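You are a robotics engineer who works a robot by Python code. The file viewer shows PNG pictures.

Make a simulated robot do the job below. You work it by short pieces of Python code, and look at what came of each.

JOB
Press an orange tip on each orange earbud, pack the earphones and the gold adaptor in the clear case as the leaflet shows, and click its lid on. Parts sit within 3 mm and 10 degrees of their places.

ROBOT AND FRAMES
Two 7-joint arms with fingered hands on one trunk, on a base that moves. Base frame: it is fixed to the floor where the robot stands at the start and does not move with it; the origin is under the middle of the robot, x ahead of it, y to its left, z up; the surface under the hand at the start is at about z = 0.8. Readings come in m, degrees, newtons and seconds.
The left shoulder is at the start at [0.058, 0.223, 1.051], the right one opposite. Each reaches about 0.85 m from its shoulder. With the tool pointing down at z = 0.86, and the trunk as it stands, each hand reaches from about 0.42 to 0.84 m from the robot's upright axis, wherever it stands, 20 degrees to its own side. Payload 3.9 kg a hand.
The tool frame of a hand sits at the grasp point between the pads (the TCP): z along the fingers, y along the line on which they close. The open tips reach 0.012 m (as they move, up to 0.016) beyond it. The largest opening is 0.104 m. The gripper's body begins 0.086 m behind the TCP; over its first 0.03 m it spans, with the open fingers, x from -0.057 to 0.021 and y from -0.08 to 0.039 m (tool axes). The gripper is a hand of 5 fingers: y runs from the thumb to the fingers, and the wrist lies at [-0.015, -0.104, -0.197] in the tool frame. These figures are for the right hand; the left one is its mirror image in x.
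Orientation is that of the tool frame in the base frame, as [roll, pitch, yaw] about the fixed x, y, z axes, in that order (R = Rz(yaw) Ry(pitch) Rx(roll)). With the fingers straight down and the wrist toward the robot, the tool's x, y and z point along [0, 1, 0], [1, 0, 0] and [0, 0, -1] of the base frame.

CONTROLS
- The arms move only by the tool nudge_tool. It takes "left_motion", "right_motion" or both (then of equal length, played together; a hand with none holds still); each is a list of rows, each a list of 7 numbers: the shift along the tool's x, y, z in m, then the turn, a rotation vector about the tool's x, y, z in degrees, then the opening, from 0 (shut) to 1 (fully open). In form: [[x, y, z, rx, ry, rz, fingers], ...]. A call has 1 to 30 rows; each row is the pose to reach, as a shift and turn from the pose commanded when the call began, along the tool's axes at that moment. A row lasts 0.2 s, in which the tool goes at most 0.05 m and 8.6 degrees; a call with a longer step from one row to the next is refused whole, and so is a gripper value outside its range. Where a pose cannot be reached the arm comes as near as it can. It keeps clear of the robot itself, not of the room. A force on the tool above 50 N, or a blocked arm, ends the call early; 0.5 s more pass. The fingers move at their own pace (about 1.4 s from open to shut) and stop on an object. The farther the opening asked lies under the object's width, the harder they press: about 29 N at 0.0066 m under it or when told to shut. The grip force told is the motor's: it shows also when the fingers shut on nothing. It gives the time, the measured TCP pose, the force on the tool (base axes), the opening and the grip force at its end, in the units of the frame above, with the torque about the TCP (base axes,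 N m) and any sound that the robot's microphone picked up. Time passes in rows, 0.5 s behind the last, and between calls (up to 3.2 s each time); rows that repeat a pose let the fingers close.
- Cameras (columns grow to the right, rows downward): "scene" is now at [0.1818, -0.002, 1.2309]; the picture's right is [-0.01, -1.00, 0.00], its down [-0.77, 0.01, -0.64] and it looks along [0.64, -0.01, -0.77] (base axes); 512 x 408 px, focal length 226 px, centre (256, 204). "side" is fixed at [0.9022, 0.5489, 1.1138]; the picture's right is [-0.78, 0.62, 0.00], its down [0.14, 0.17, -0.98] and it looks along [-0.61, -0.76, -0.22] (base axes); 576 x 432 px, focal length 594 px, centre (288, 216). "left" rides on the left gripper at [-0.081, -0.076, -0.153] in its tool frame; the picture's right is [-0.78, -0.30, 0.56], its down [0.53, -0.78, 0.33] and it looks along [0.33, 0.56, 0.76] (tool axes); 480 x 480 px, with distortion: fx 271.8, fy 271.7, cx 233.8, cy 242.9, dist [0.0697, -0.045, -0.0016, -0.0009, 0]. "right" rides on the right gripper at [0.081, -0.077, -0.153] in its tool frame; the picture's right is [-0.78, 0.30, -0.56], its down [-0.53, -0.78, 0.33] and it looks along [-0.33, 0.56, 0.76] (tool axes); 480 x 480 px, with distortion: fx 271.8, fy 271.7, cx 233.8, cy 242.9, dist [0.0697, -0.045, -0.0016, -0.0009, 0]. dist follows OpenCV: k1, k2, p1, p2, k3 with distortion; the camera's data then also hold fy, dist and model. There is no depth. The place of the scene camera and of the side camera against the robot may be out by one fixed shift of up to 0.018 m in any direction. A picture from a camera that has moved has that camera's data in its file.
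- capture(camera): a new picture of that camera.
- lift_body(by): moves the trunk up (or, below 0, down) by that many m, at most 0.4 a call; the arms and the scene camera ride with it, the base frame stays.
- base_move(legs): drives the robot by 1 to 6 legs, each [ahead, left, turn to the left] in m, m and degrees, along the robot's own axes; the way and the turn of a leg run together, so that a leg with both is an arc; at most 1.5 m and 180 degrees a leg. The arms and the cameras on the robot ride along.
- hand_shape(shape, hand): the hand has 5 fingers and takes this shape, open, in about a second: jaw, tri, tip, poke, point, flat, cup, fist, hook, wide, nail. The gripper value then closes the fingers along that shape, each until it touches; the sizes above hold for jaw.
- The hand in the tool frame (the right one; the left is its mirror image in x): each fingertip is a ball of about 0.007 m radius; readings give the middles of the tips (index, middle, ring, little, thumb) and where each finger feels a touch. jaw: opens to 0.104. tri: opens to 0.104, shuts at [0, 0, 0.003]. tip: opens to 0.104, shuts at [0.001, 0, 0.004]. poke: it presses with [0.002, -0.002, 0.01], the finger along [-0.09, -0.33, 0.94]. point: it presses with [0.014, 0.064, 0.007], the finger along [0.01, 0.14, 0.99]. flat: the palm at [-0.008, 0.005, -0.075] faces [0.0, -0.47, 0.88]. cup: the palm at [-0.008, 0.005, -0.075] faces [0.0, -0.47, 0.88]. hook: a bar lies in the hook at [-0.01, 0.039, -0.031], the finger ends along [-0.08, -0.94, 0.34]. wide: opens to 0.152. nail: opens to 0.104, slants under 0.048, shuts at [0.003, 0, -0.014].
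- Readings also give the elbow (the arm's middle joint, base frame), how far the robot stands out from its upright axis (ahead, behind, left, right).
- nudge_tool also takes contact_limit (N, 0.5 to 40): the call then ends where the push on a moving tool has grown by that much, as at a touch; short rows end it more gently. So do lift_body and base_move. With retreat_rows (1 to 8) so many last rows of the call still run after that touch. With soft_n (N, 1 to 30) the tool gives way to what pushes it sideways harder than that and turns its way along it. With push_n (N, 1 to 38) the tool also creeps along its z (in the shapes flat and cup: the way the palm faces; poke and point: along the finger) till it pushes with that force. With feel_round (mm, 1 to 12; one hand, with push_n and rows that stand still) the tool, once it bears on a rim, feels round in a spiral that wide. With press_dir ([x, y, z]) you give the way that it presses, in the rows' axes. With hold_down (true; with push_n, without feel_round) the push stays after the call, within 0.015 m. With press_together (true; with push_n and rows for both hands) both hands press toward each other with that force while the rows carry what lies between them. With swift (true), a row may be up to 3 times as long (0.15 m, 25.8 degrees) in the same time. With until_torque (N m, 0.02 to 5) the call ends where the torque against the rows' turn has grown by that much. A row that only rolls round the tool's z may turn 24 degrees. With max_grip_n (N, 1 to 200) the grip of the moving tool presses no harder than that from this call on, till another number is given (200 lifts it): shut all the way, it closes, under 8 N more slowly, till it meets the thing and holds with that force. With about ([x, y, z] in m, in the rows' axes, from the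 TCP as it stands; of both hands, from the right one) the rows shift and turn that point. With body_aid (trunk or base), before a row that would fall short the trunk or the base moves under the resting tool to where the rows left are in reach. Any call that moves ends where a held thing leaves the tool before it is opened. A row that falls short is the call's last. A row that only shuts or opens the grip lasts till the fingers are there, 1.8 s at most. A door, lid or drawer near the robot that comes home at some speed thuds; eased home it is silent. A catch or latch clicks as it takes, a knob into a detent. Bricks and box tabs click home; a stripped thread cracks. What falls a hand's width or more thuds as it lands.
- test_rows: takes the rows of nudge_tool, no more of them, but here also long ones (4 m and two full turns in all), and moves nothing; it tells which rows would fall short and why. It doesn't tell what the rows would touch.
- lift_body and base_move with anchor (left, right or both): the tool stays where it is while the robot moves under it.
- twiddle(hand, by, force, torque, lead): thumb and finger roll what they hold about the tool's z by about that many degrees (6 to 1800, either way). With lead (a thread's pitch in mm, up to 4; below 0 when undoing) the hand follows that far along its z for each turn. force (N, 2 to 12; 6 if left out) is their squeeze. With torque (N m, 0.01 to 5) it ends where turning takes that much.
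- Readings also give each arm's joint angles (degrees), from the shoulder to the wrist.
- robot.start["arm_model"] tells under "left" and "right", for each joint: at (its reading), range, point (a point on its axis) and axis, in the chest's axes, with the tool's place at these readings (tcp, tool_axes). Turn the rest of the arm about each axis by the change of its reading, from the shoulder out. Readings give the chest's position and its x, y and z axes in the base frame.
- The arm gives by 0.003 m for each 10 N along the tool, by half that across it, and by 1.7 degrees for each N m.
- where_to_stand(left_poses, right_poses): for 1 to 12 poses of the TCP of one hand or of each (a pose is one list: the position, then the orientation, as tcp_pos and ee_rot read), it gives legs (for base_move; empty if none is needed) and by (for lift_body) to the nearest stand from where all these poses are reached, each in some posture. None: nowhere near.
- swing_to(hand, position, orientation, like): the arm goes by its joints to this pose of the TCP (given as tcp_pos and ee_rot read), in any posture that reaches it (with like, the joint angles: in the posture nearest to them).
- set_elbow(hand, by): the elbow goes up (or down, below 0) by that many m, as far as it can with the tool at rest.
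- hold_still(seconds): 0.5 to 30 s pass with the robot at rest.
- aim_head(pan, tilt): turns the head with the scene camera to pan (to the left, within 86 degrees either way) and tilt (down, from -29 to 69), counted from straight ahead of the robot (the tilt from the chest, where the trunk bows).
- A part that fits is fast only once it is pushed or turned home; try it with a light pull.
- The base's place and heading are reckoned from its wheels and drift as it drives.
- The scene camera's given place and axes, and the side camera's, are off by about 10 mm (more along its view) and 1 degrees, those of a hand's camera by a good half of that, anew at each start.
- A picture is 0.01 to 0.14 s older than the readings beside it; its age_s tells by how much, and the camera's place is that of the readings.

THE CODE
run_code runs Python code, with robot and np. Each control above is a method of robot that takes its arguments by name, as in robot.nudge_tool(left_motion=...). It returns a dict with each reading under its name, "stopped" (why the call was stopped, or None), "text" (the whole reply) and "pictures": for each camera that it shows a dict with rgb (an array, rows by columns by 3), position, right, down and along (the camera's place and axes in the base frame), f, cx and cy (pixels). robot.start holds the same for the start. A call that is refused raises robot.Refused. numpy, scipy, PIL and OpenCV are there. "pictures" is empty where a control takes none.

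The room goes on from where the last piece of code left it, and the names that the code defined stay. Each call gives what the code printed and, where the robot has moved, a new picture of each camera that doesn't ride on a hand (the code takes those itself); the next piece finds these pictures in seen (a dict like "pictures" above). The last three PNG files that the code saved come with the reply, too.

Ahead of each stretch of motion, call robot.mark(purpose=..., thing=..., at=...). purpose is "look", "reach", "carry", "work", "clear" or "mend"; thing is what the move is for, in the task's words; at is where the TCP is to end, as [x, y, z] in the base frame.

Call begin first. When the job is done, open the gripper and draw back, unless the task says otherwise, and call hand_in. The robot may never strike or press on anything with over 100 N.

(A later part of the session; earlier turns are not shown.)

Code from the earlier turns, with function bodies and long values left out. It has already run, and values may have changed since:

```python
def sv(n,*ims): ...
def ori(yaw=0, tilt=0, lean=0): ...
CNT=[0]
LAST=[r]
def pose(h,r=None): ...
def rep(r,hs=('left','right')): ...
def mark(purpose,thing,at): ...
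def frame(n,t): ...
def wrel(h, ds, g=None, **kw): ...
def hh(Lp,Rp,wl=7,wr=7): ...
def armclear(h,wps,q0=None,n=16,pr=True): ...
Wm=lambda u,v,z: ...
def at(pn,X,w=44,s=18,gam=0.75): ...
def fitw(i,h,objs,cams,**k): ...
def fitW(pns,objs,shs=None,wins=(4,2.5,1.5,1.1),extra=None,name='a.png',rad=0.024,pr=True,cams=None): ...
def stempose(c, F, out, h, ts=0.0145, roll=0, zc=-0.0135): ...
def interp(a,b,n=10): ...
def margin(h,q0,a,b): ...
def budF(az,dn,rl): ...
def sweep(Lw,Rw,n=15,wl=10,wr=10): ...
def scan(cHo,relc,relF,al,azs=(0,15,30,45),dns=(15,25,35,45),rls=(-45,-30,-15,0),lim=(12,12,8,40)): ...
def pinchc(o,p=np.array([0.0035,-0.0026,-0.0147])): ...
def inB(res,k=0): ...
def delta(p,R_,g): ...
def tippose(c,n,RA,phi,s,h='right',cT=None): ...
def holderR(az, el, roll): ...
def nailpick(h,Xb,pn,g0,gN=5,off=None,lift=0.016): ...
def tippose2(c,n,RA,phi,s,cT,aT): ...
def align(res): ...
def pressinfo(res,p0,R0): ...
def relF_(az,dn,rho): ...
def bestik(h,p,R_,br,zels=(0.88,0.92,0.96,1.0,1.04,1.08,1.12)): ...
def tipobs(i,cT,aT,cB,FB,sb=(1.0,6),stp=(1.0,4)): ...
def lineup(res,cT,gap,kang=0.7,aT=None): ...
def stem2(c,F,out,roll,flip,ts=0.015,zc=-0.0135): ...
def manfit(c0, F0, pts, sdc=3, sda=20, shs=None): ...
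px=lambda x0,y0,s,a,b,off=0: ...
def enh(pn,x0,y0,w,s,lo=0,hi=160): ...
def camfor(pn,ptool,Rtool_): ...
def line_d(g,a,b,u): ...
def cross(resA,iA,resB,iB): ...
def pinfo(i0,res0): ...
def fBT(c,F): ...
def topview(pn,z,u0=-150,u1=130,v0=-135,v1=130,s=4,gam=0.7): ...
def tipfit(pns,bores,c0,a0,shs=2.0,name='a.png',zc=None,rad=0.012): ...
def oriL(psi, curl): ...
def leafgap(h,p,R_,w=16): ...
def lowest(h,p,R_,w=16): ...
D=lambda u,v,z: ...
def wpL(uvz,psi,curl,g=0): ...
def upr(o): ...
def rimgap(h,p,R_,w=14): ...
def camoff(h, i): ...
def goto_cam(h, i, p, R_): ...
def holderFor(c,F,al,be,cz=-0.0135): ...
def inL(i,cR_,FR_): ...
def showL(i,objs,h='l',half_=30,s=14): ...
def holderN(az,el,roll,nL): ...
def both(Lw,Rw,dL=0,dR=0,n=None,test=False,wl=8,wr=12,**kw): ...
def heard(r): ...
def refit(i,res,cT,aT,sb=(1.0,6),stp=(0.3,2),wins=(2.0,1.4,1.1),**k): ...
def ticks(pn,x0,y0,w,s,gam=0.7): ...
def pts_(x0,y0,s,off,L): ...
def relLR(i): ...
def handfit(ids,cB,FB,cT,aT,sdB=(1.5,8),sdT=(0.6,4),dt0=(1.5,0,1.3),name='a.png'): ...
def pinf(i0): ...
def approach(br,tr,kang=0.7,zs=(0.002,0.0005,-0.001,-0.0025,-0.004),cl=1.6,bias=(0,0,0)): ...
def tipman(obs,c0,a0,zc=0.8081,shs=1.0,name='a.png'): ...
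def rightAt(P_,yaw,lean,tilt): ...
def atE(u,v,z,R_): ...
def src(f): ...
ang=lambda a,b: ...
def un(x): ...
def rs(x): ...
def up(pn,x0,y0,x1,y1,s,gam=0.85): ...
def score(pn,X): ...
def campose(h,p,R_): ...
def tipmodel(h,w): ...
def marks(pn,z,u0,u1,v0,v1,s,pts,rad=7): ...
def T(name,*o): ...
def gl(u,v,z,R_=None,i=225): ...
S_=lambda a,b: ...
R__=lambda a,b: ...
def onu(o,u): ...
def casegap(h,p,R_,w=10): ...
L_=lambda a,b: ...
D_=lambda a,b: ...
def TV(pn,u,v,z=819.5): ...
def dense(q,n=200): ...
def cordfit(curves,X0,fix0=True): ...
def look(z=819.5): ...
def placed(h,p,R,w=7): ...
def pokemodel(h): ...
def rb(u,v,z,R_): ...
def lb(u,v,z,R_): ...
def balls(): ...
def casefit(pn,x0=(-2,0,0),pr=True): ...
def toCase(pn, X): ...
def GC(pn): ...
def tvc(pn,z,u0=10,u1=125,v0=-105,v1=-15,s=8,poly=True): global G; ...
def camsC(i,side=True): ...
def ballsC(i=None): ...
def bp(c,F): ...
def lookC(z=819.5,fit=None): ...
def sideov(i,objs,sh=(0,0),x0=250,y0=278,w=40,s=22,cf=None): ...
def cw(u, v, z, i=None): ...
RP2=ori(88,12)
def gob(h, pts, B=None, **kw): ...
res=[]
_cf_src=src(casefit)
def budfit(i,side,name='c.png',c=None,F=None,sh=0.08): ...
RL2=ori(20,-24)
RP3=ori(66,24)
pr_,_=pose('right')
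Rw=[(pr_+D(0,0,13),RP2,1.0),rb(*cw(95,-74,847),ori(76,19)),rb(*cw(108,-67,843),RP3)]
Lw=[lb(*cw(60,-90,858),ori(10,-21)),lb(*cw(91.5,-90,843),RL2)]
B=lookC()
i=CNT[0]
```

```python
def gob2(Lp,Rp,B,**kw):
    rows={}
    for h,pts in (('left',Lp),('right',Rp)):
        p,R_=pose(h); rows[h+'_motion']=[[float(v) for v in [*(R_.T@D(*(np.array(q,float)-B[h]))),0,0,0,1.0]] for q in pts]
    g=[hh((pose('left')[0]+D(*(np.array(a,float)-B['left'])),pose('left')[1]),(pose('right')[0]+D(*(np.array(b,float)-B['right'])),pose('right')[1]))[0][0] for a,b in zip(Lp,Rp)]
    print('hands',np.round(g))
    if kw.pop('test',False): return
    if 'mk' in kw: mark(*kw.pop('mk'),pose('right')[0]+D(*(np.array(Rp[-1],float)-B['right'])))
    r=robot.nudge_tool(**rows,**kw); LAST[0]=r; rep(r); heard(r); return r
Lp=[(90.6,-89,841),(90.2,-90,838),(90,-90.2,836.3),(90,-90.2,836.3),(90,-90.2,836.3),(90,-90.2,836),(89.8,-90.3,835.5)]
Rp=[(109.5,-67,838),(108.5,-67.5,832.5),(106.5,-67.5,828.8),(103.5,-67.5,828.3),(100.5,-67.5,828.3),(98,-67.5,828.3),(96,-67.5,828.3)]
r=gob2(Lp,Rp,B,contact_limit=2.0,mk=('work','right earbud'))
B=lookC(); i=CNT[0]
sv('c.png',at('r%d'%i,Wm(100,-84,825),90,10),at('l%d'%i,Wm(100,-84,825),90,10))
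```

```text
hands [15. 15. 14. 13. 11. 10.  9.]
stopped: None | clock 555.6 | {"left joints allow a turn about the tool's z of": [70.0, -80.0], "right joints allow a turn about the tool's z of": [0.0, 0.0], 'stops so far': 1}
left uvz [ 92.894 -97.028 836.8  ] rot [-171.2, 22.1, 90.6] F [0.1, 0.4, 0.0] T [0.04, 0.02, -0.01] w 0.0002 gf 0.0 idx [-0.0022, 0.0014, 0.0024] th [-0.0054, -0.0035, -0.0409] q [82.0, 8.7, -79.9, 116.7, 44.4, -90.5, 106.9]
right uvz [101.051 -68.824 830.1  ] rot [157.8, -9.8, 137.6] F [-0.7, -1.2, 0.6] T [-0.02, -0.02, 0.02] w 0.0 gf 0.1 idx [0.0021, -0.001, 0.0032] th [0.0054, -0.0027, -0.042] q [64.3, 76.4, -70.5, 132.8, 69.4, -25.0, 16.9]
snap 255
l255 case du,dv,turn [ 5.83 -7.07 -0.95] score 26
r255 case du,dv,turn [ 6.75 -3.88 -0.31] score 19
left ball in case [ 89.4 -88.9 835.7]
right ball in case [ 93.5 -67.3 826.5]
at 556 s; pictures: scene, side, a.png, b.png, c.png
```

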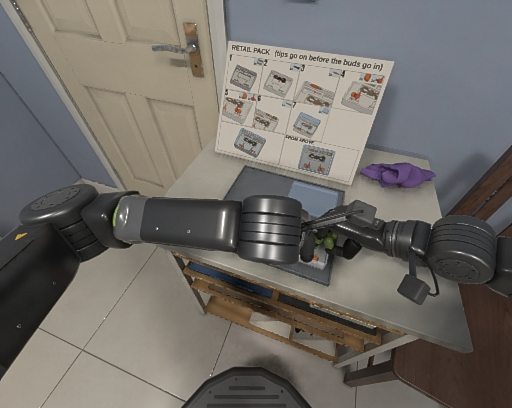

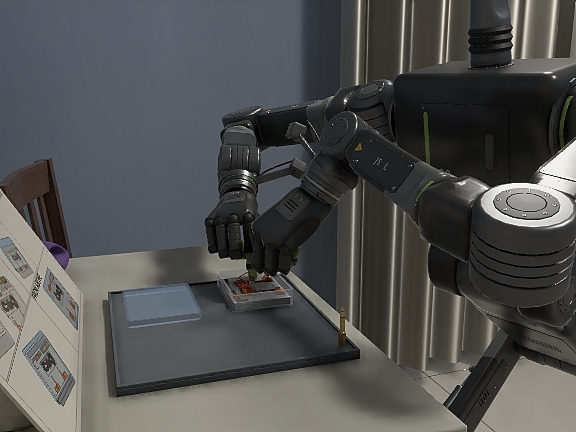

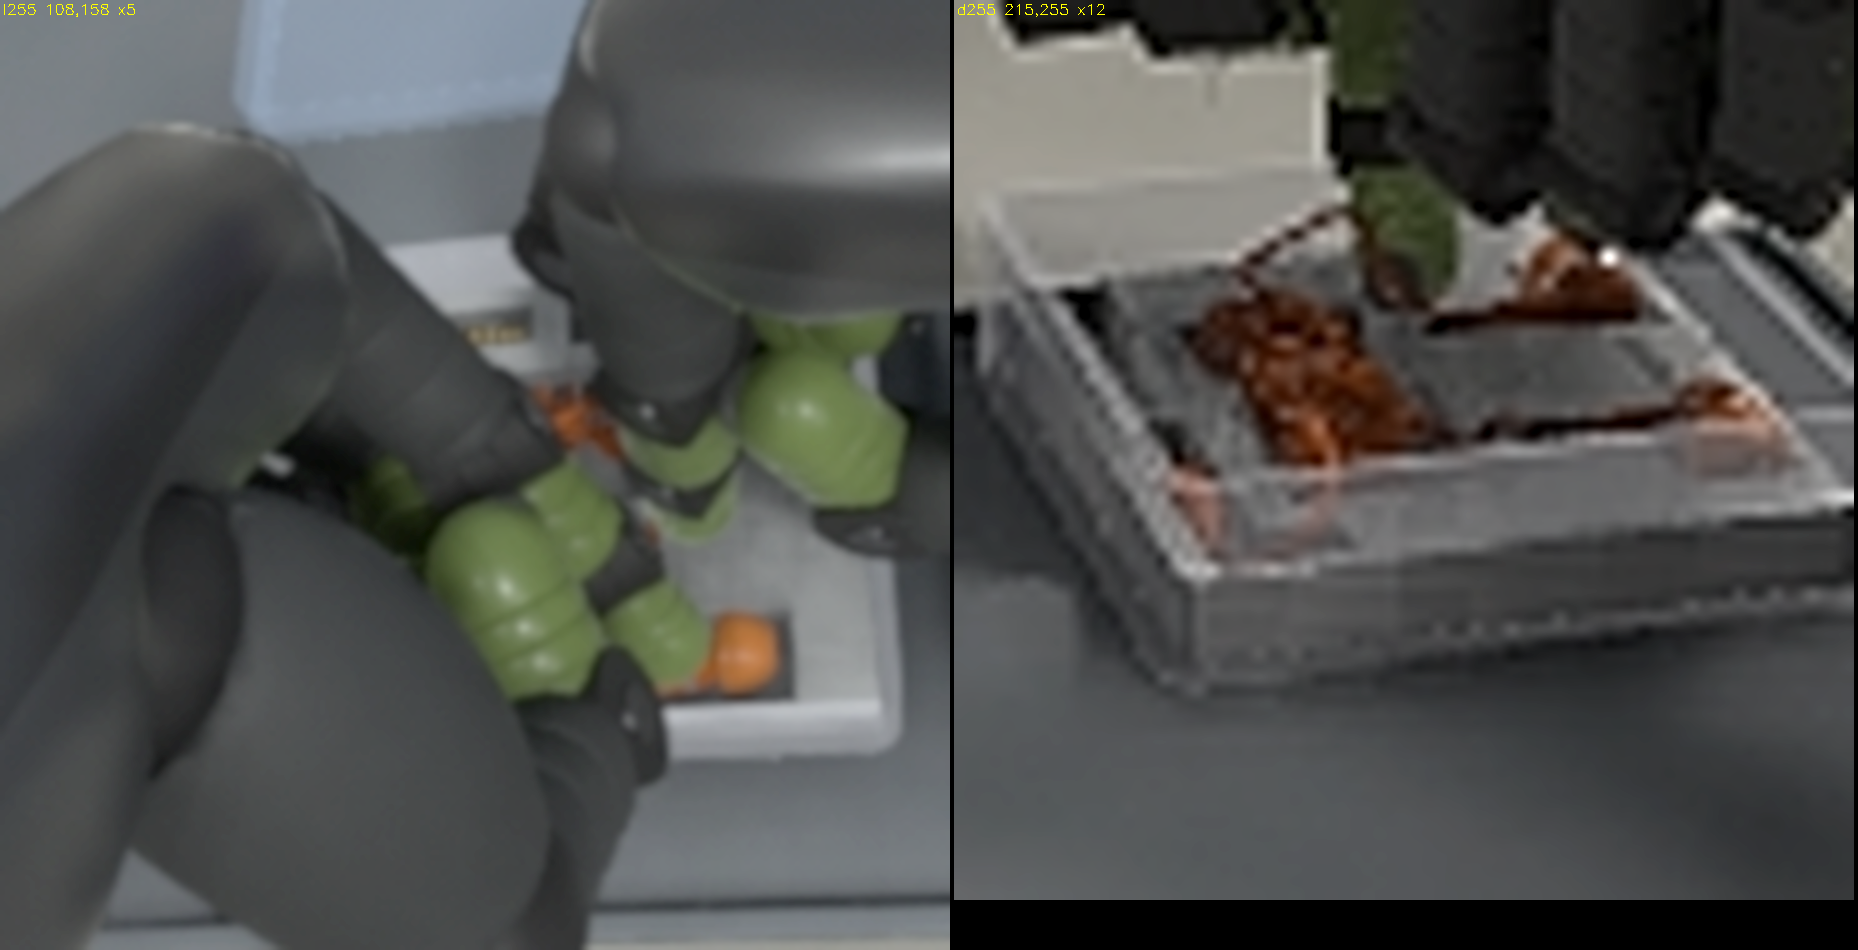

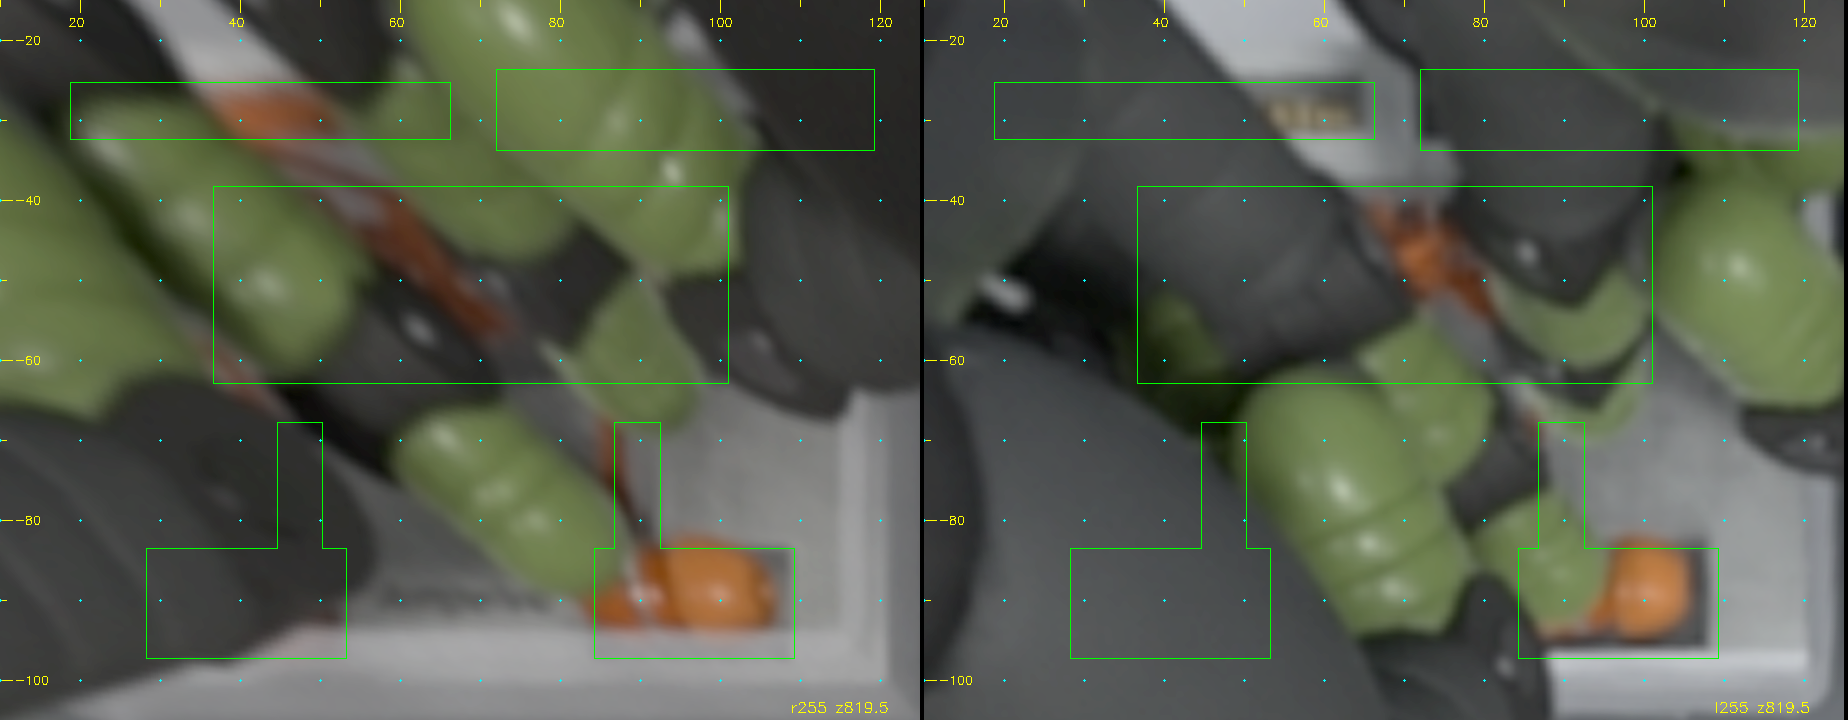

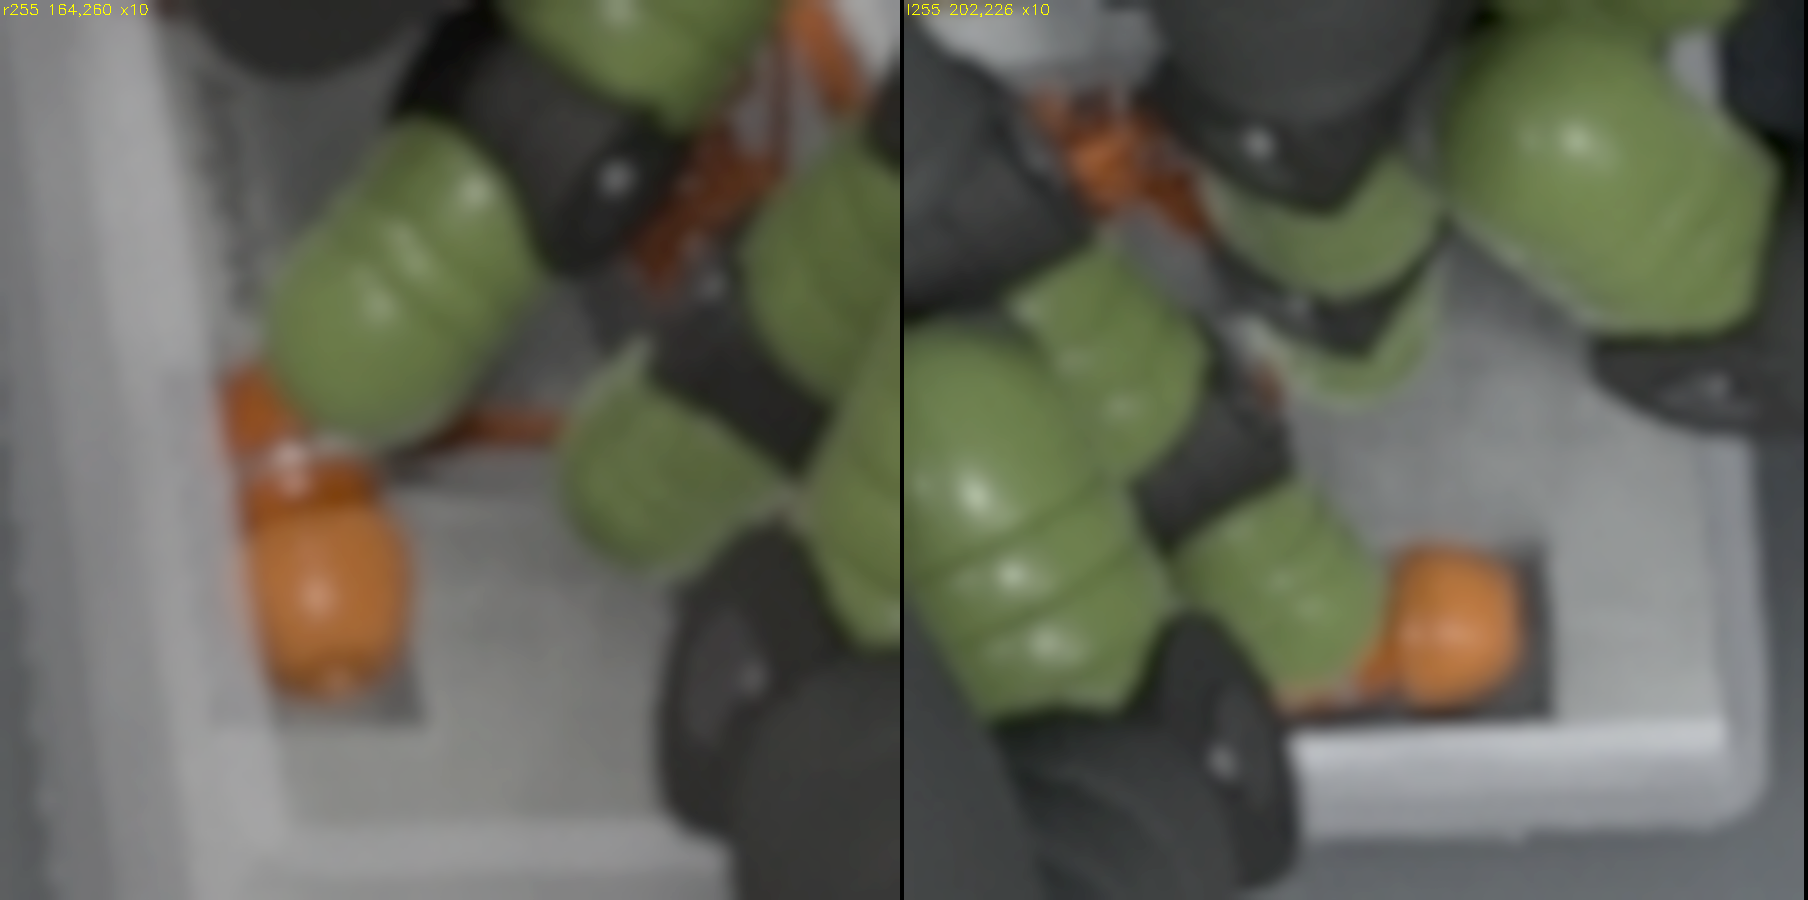

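```python
p,R_=pose('left'); ds=[D(0,0,-1.5),D(0,0,-3),D(0,0,-4.2),D(0,0,-5.4),D(0,0,-6.4)]
mark('work','right earbud',p+ds[-1])
r=wrel('left',ds,contact_limit=1.5); heard(r)
B=lookC(); i=CNT[0]
sv('c.png',at('r%d'%i,Wm(100,-84,825),90,10),at('l%d'%i,Wm(100,-84,825),90,10))
```

```text
stopped: stopped in row 3 (left hand): the force on the tool changed by as much as was asked; the commanded pose now lies on the row's line, as far along as the tool got | clock 556.7 | {'left_touch': [[0.0036, 0.003, 0.0103], None, None, None, None], "left joints allow a turn about the tool's z of": [70.0, -80.0], 'stops so far': 1, 'stopped in row 3 (left hand)': "the force on the tool changed by as much as was asked; the commanded pose now lies on the row's line, as far along as the tool got"}
left uvz [ 92.32  -96.924 836.6  ] rot [-171.2, 22.1, 90.6] F [-0.4, -0.4, 1.6] T [-0.01, 0.01, 0.01] w 0.0002 gf 0.0 idx [-0.0022, 0.0014, 0.0024] th [-0.0054, -0.0035, -0.0409] q [81.8, 8.8, -80.0, 116.7, 44.2, -90.5, 106.9]
snap 256
l256 case du,dv,turn [ 4.27 -3.08 -0.5 ] score 28
r256 case du,dv,turn [ 5.55 -2.07 -0.11] score 14
left ball in case [ 90.  -92.3 834. ]
right ball in case [ 93.  -68.1 827.7]
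at 557 s; pictures: scene, side, a.png, b.png, c.png
```

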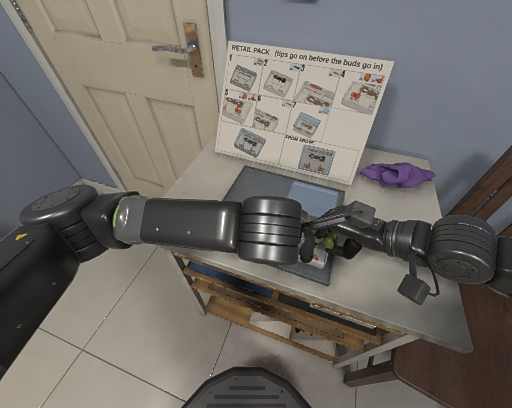

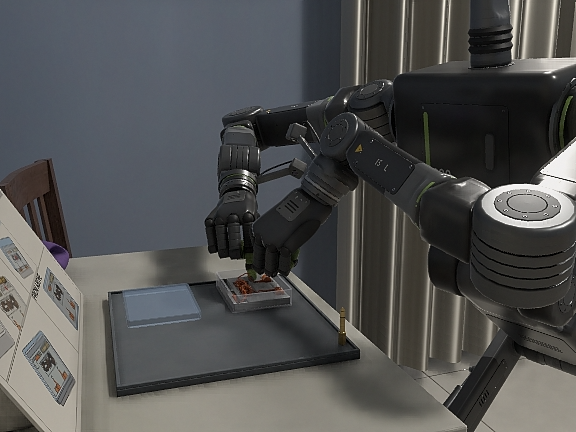

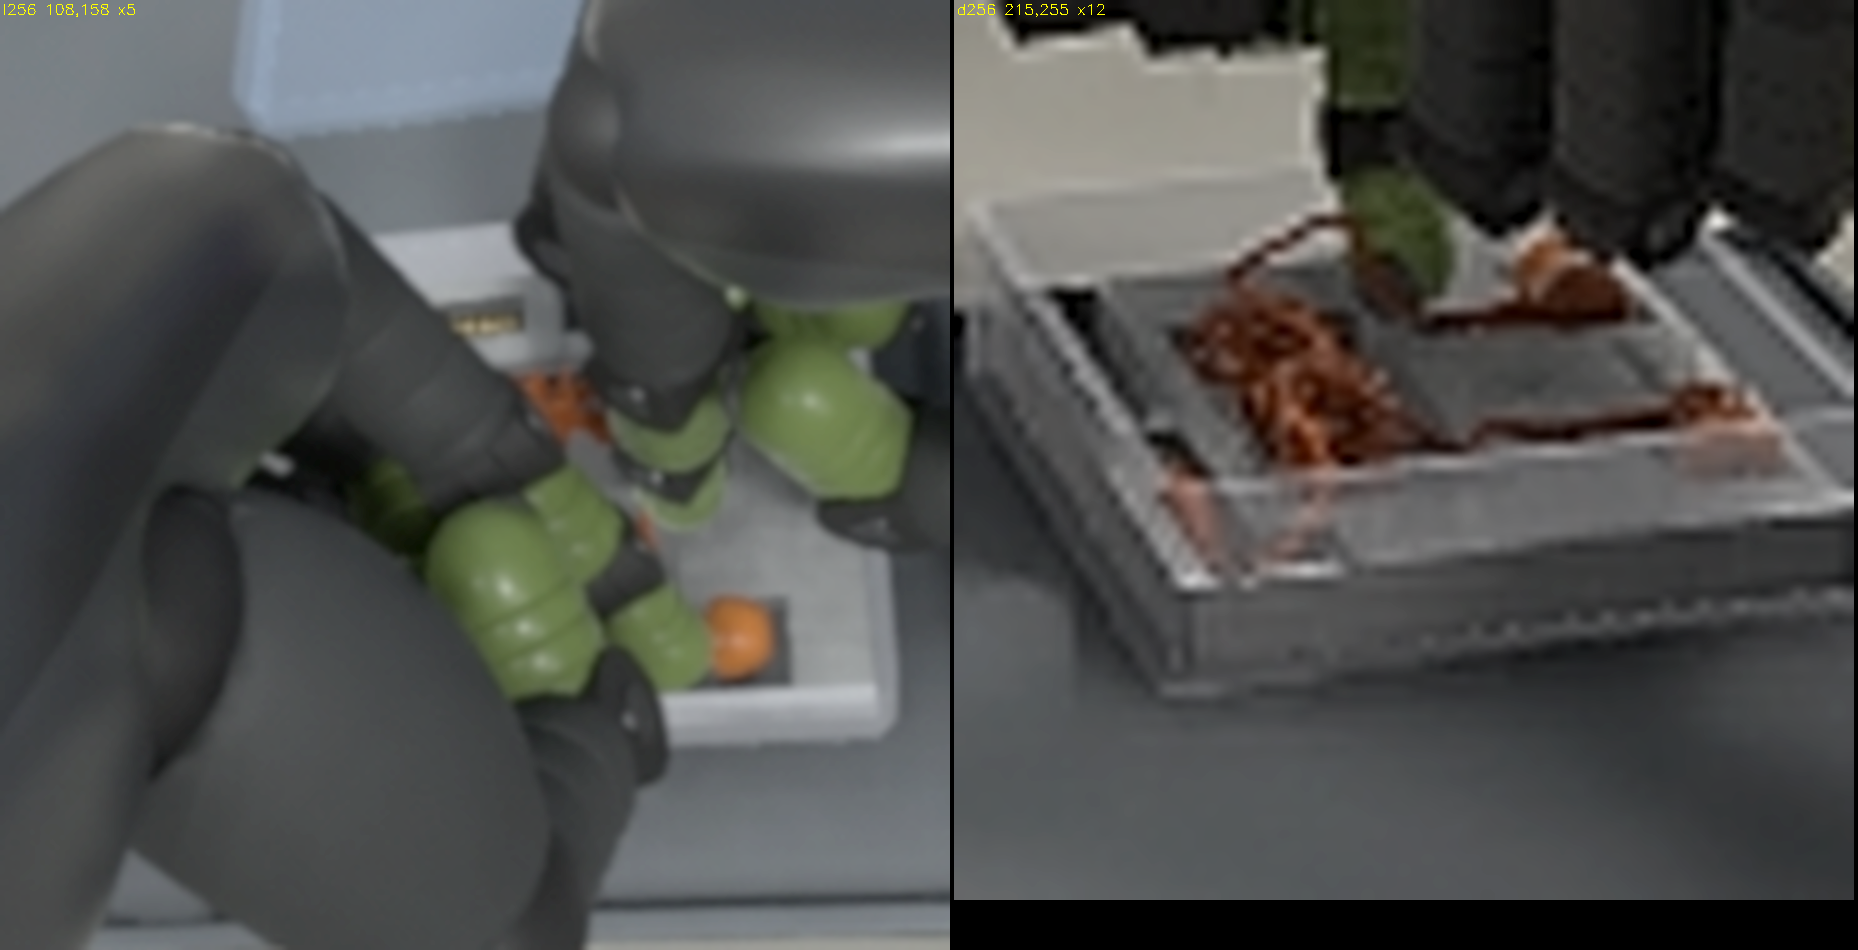

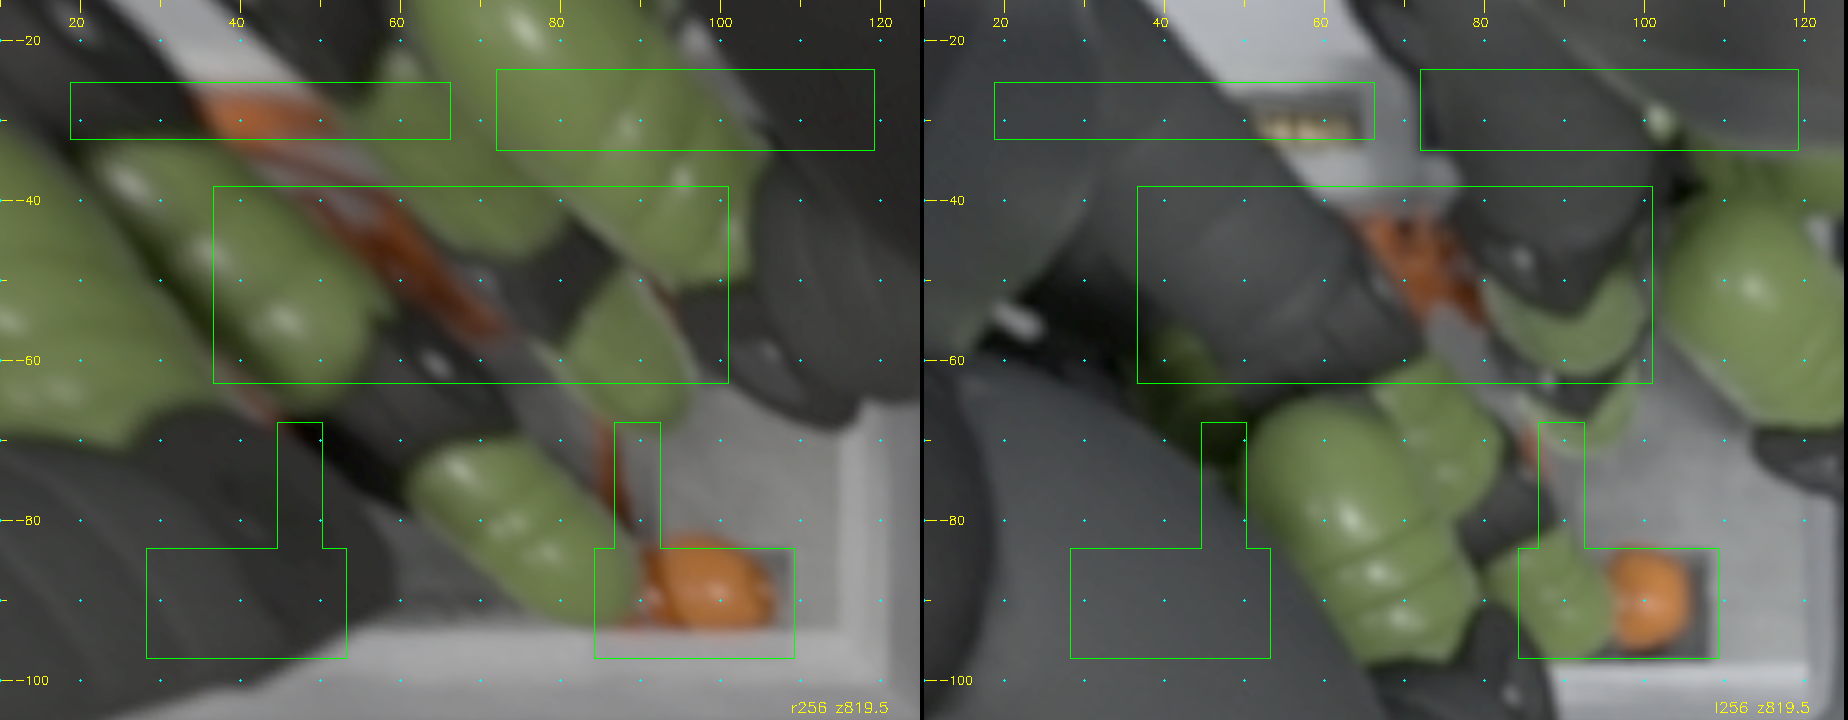

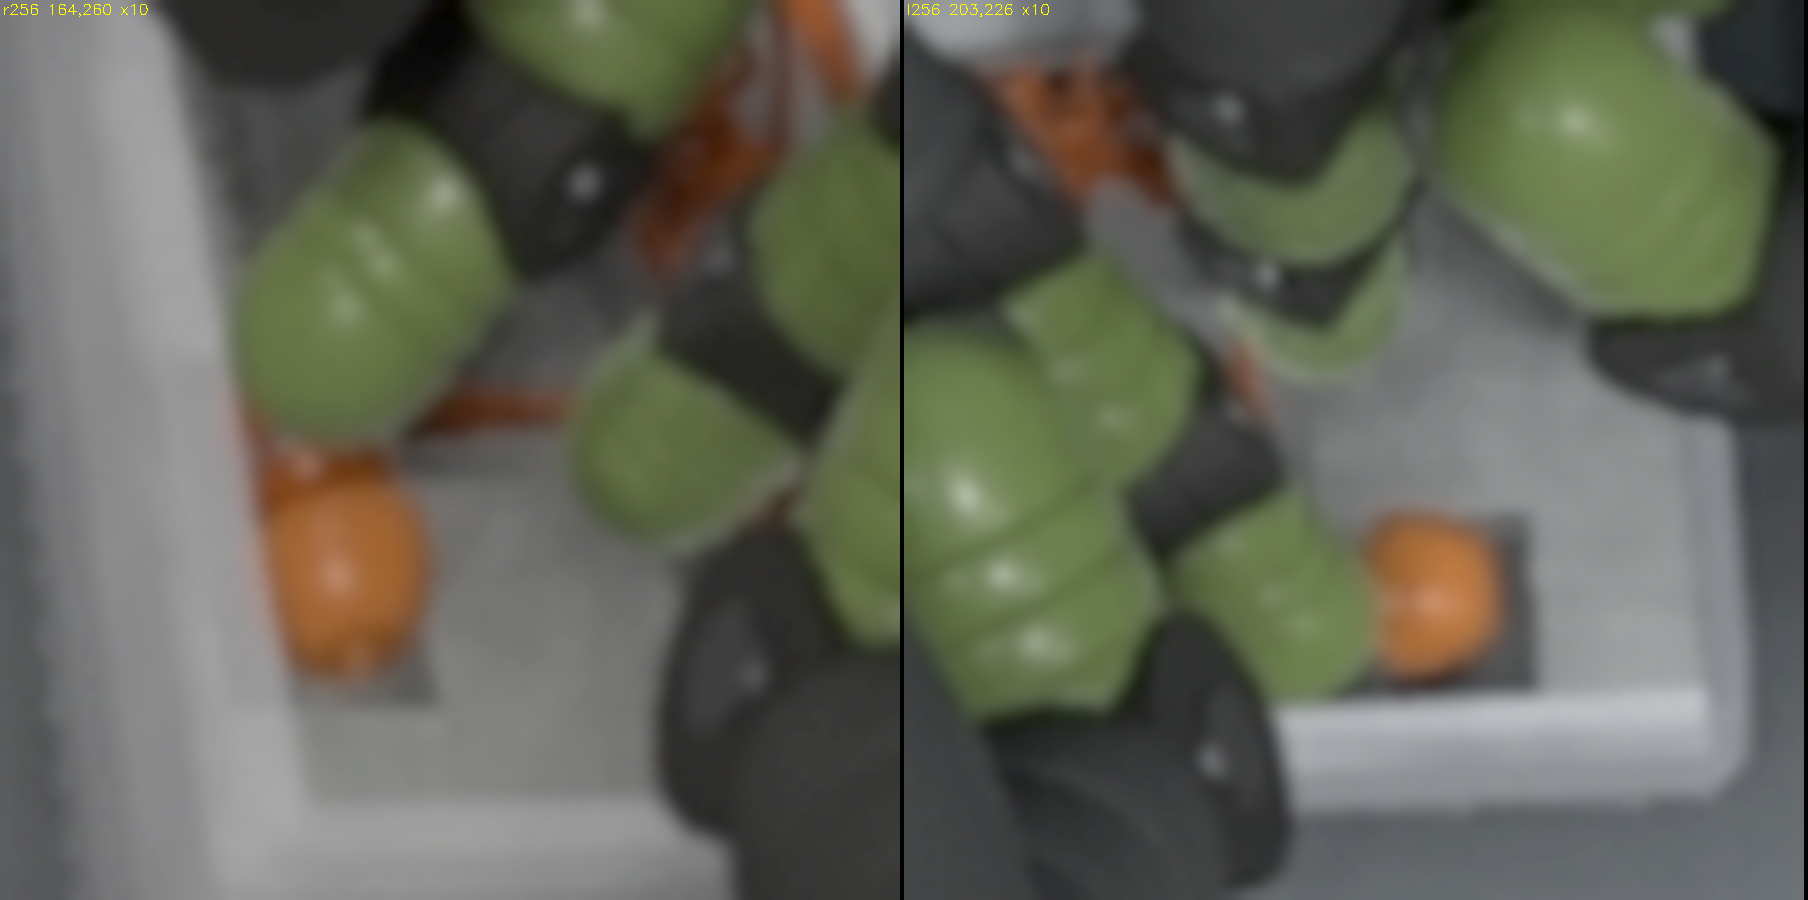

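```python
B0={'left':np.zeros(3),'right':np.zeros(3)}
Lp=[(0,0,1),(0.3,0.6,2),(0.6,1.4,2.2),(0.6,1.8,2.2)]
Rp=[(0,0,0.3),(1,0,0.6),(2.3,0,0.8),(3.5,0,0.8)]
r=gob2(Lp,Rp,B0,mk=('work','right earbud'))
B=lookC(); i=CNT[0]
sv('c.png',at('r%d'%i,Wm(100,-84,825),90,10),at('l%d'%i,Wm(100,-84,825),90,10))
```

```text
hands [8. 9. 8. 9.]
stopped: None | clock 558.3 | {"left joints allow a turn about the tool's z of": [70.0, -80.0], "right joints allow a turn about the tool's z of": [0.0, 0.0], 'stops so far': 1}
left uvz [ 93.054 -95.471 836.6  ] rot [-171.2, 22.1, 90.6] F [0.4, 0.5, 0.7] T [-0.02, -0.01, -0.01] w 0.0002 gf 0.0 idx [-0.0032, 0.0016, 0.0031] th [-0.0054, -0.0035, -0.0409] q [82.0, 8.5, -79.8, 116.2, 44.4, -90.5, 106.7]
right uvz [104.926 -69.177 830.9  ] rot [157.8, -9.7, 137.5] F [0.1, 0.5, -0.4] T [0.01, -0.02, 0.0] w 0.0 gf 0.0 idx [0.0023, 0.0014, 0.0031] th [0.0054, -0.0027, -0.042] q [64.4, 77.2, -70.6, 132.8, 70.4, -24.6, 15.7]
snap 257
l257 case du,dv,turn [ 5.16 -2.91 -0.23] score 26
r257 case du,dv,turn [ 3.38 -2.46  0.22] score 20
left ball in case [ 92.4 -89.7 836.1]
right ball in case [ 97.  -68.  828.8]
at 558 s; pictures: scene, side, a.png, b.png, c.png
```

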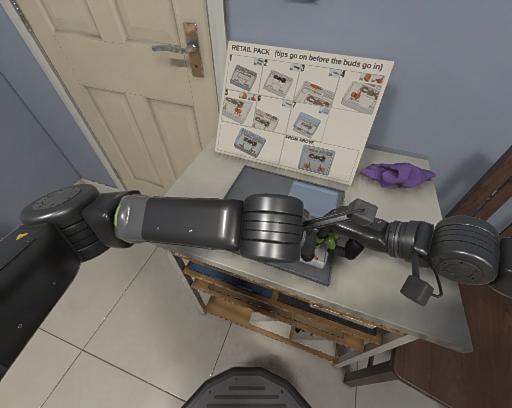

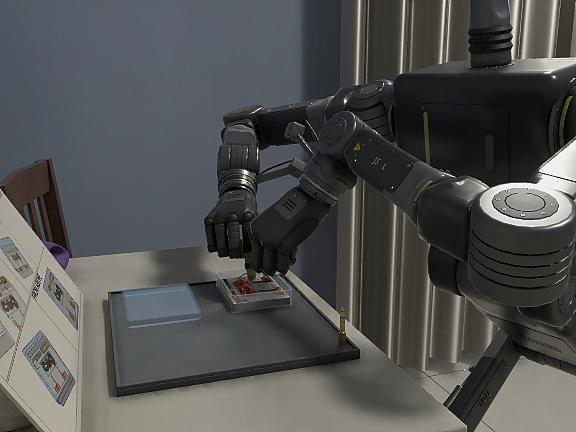

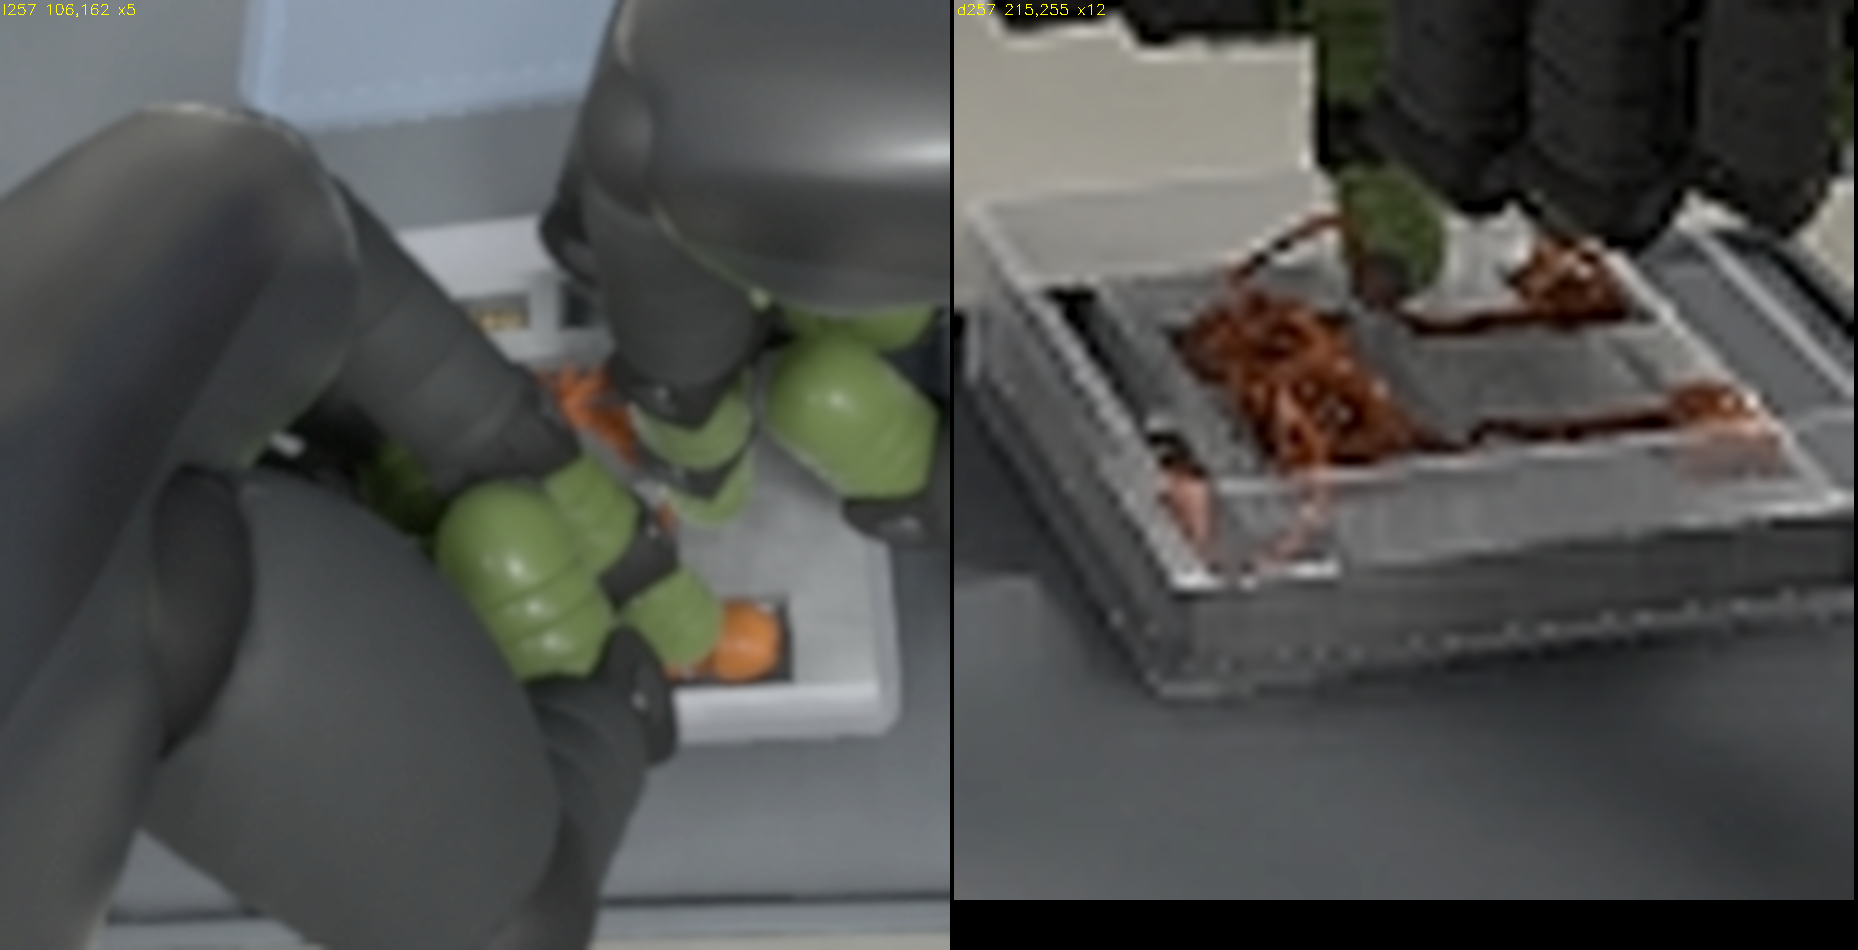

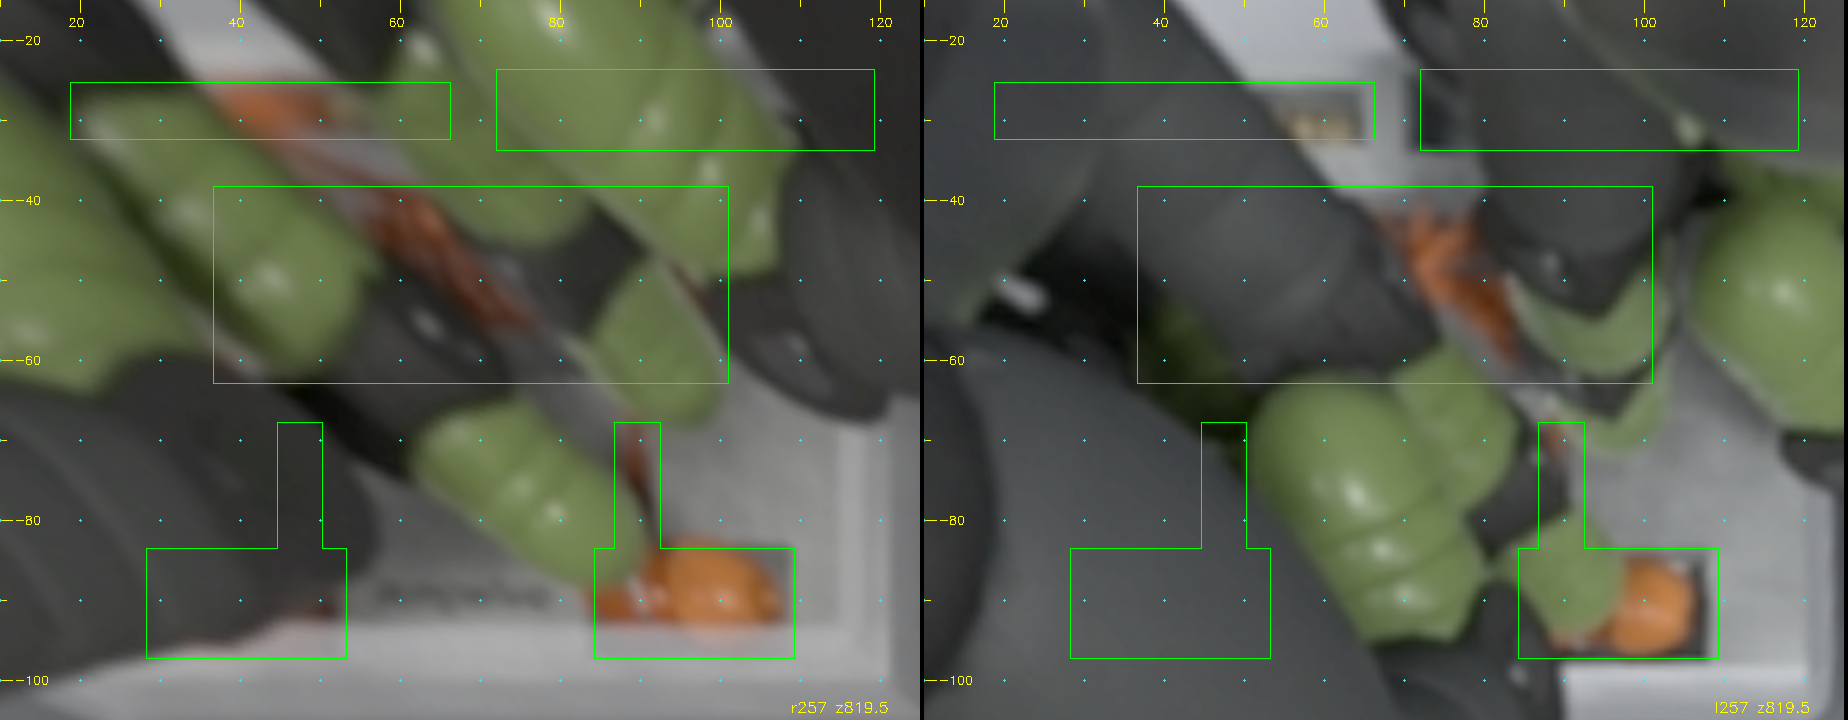

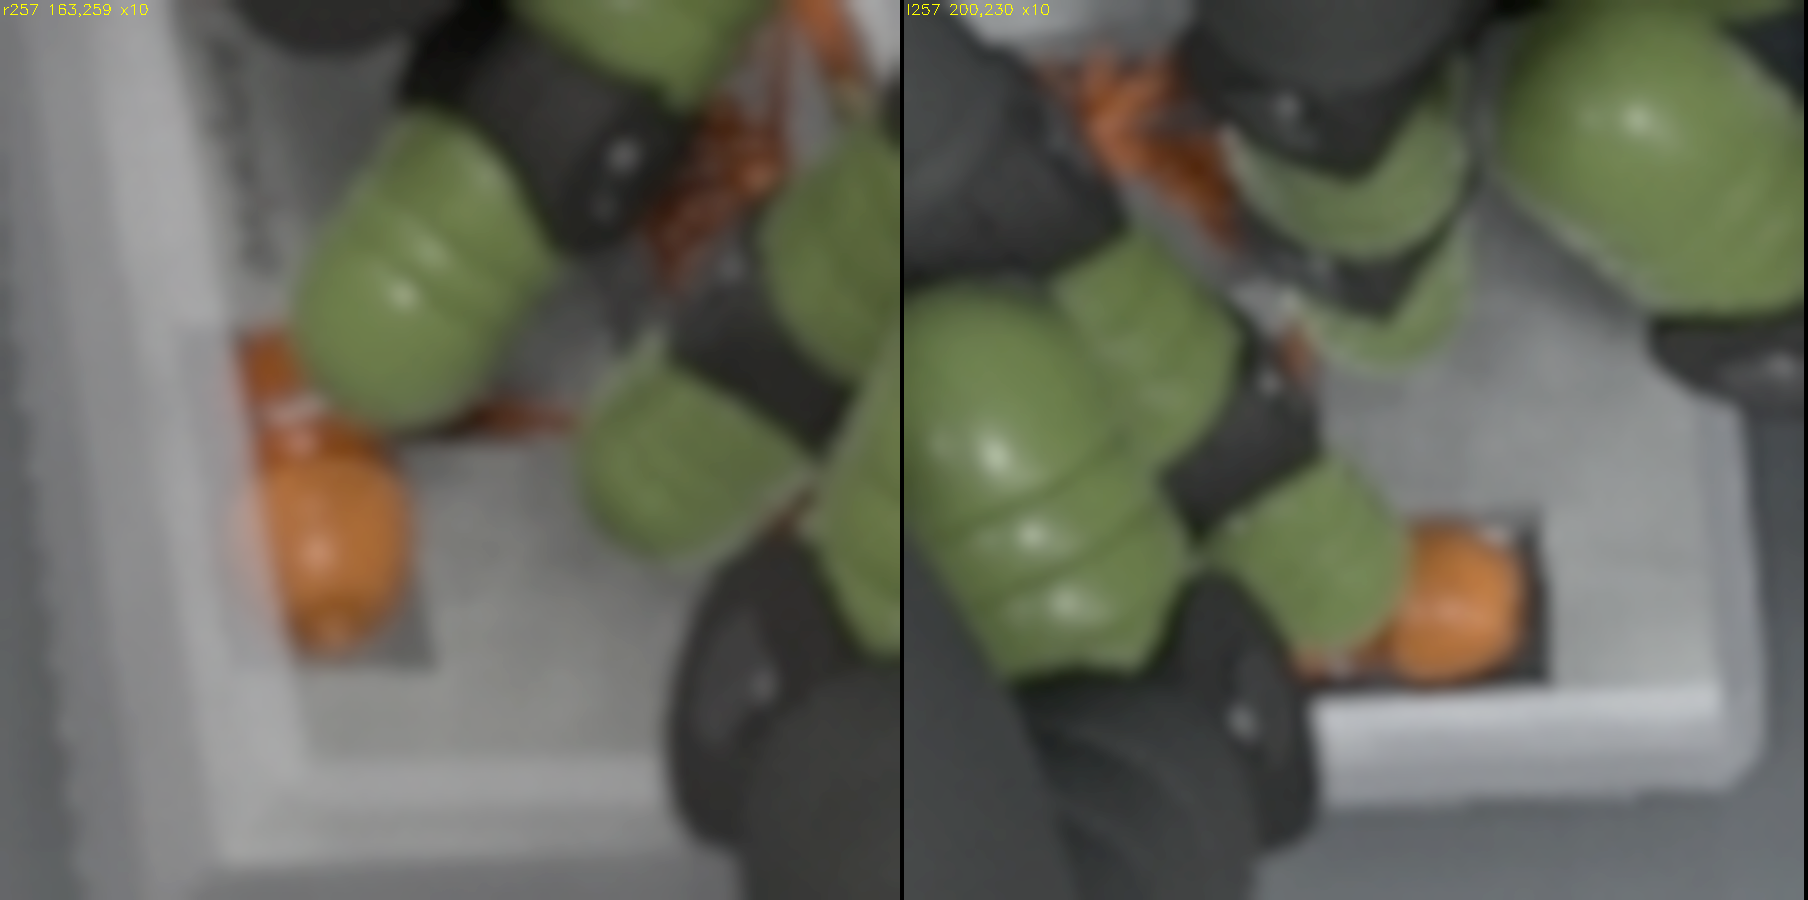

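```python
p,R_=pose('left'); ds=[D(0.3,-0.3,-1.2),D(0.5,-0.5,-2.4),D(0.5,-0.5,-3.4),D(0.5,-0.5,-4.4),D(0.5,-0.5,-5.4),D(0.5,-0.5,-6.2)]
mark('work','right earbud',p+ds[-1])
r=wrel('left',ds,contact_limit=1.5); heard(r)
B=lookC(); i=CNT[0]
sv('c.png',at('r%d'%i,Wm(100,-84,825),90,10),at('l%d'%i,Wm(100,-84,825),90,10))
```

```text
stopped: stopped in row 5 (left hand): the force on the tool changed by as much as was asked; the commanded pose now lies on the row's line, as far along as the tool got | clock 559.7 | {"left joints allow a turn about the tool's z of": [70.0, -80.0], 'stops so far': 1, 'stopped in row 5 (left hand)': "the force on the tool changed by as much as was asked; the commanded pose now lies on the row's line, as far along as the tool got"}
left uvz [ 92.551 -95.554 834.9  ] rot [-171.2, 22.1, 90.6] F [0.0, 1.0, -0.4] T [0.03, -0.04, -0.03] w 0.0002 gf 0.1 idx [-0.0028, -0.0024, 0.0022] th [-0.0054, -0.0035, -0.0409] q [81.7, 8.6, -80.0, 116.3, 44.1, -90.3, 106.7]
snap 258
l258 case du,dv,turn [ 5.85 -2.96 -0.22] score 32
r258 case du,dv,turn [ 3.49 -2.12 -0.17] score 13
left ball in case [ 92.2 -93.4 834. ]
right ball in case [ 96.8 -68.2 828.8]
at 560 s; pictures: scene, side, a.png, b.png, c.png
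```

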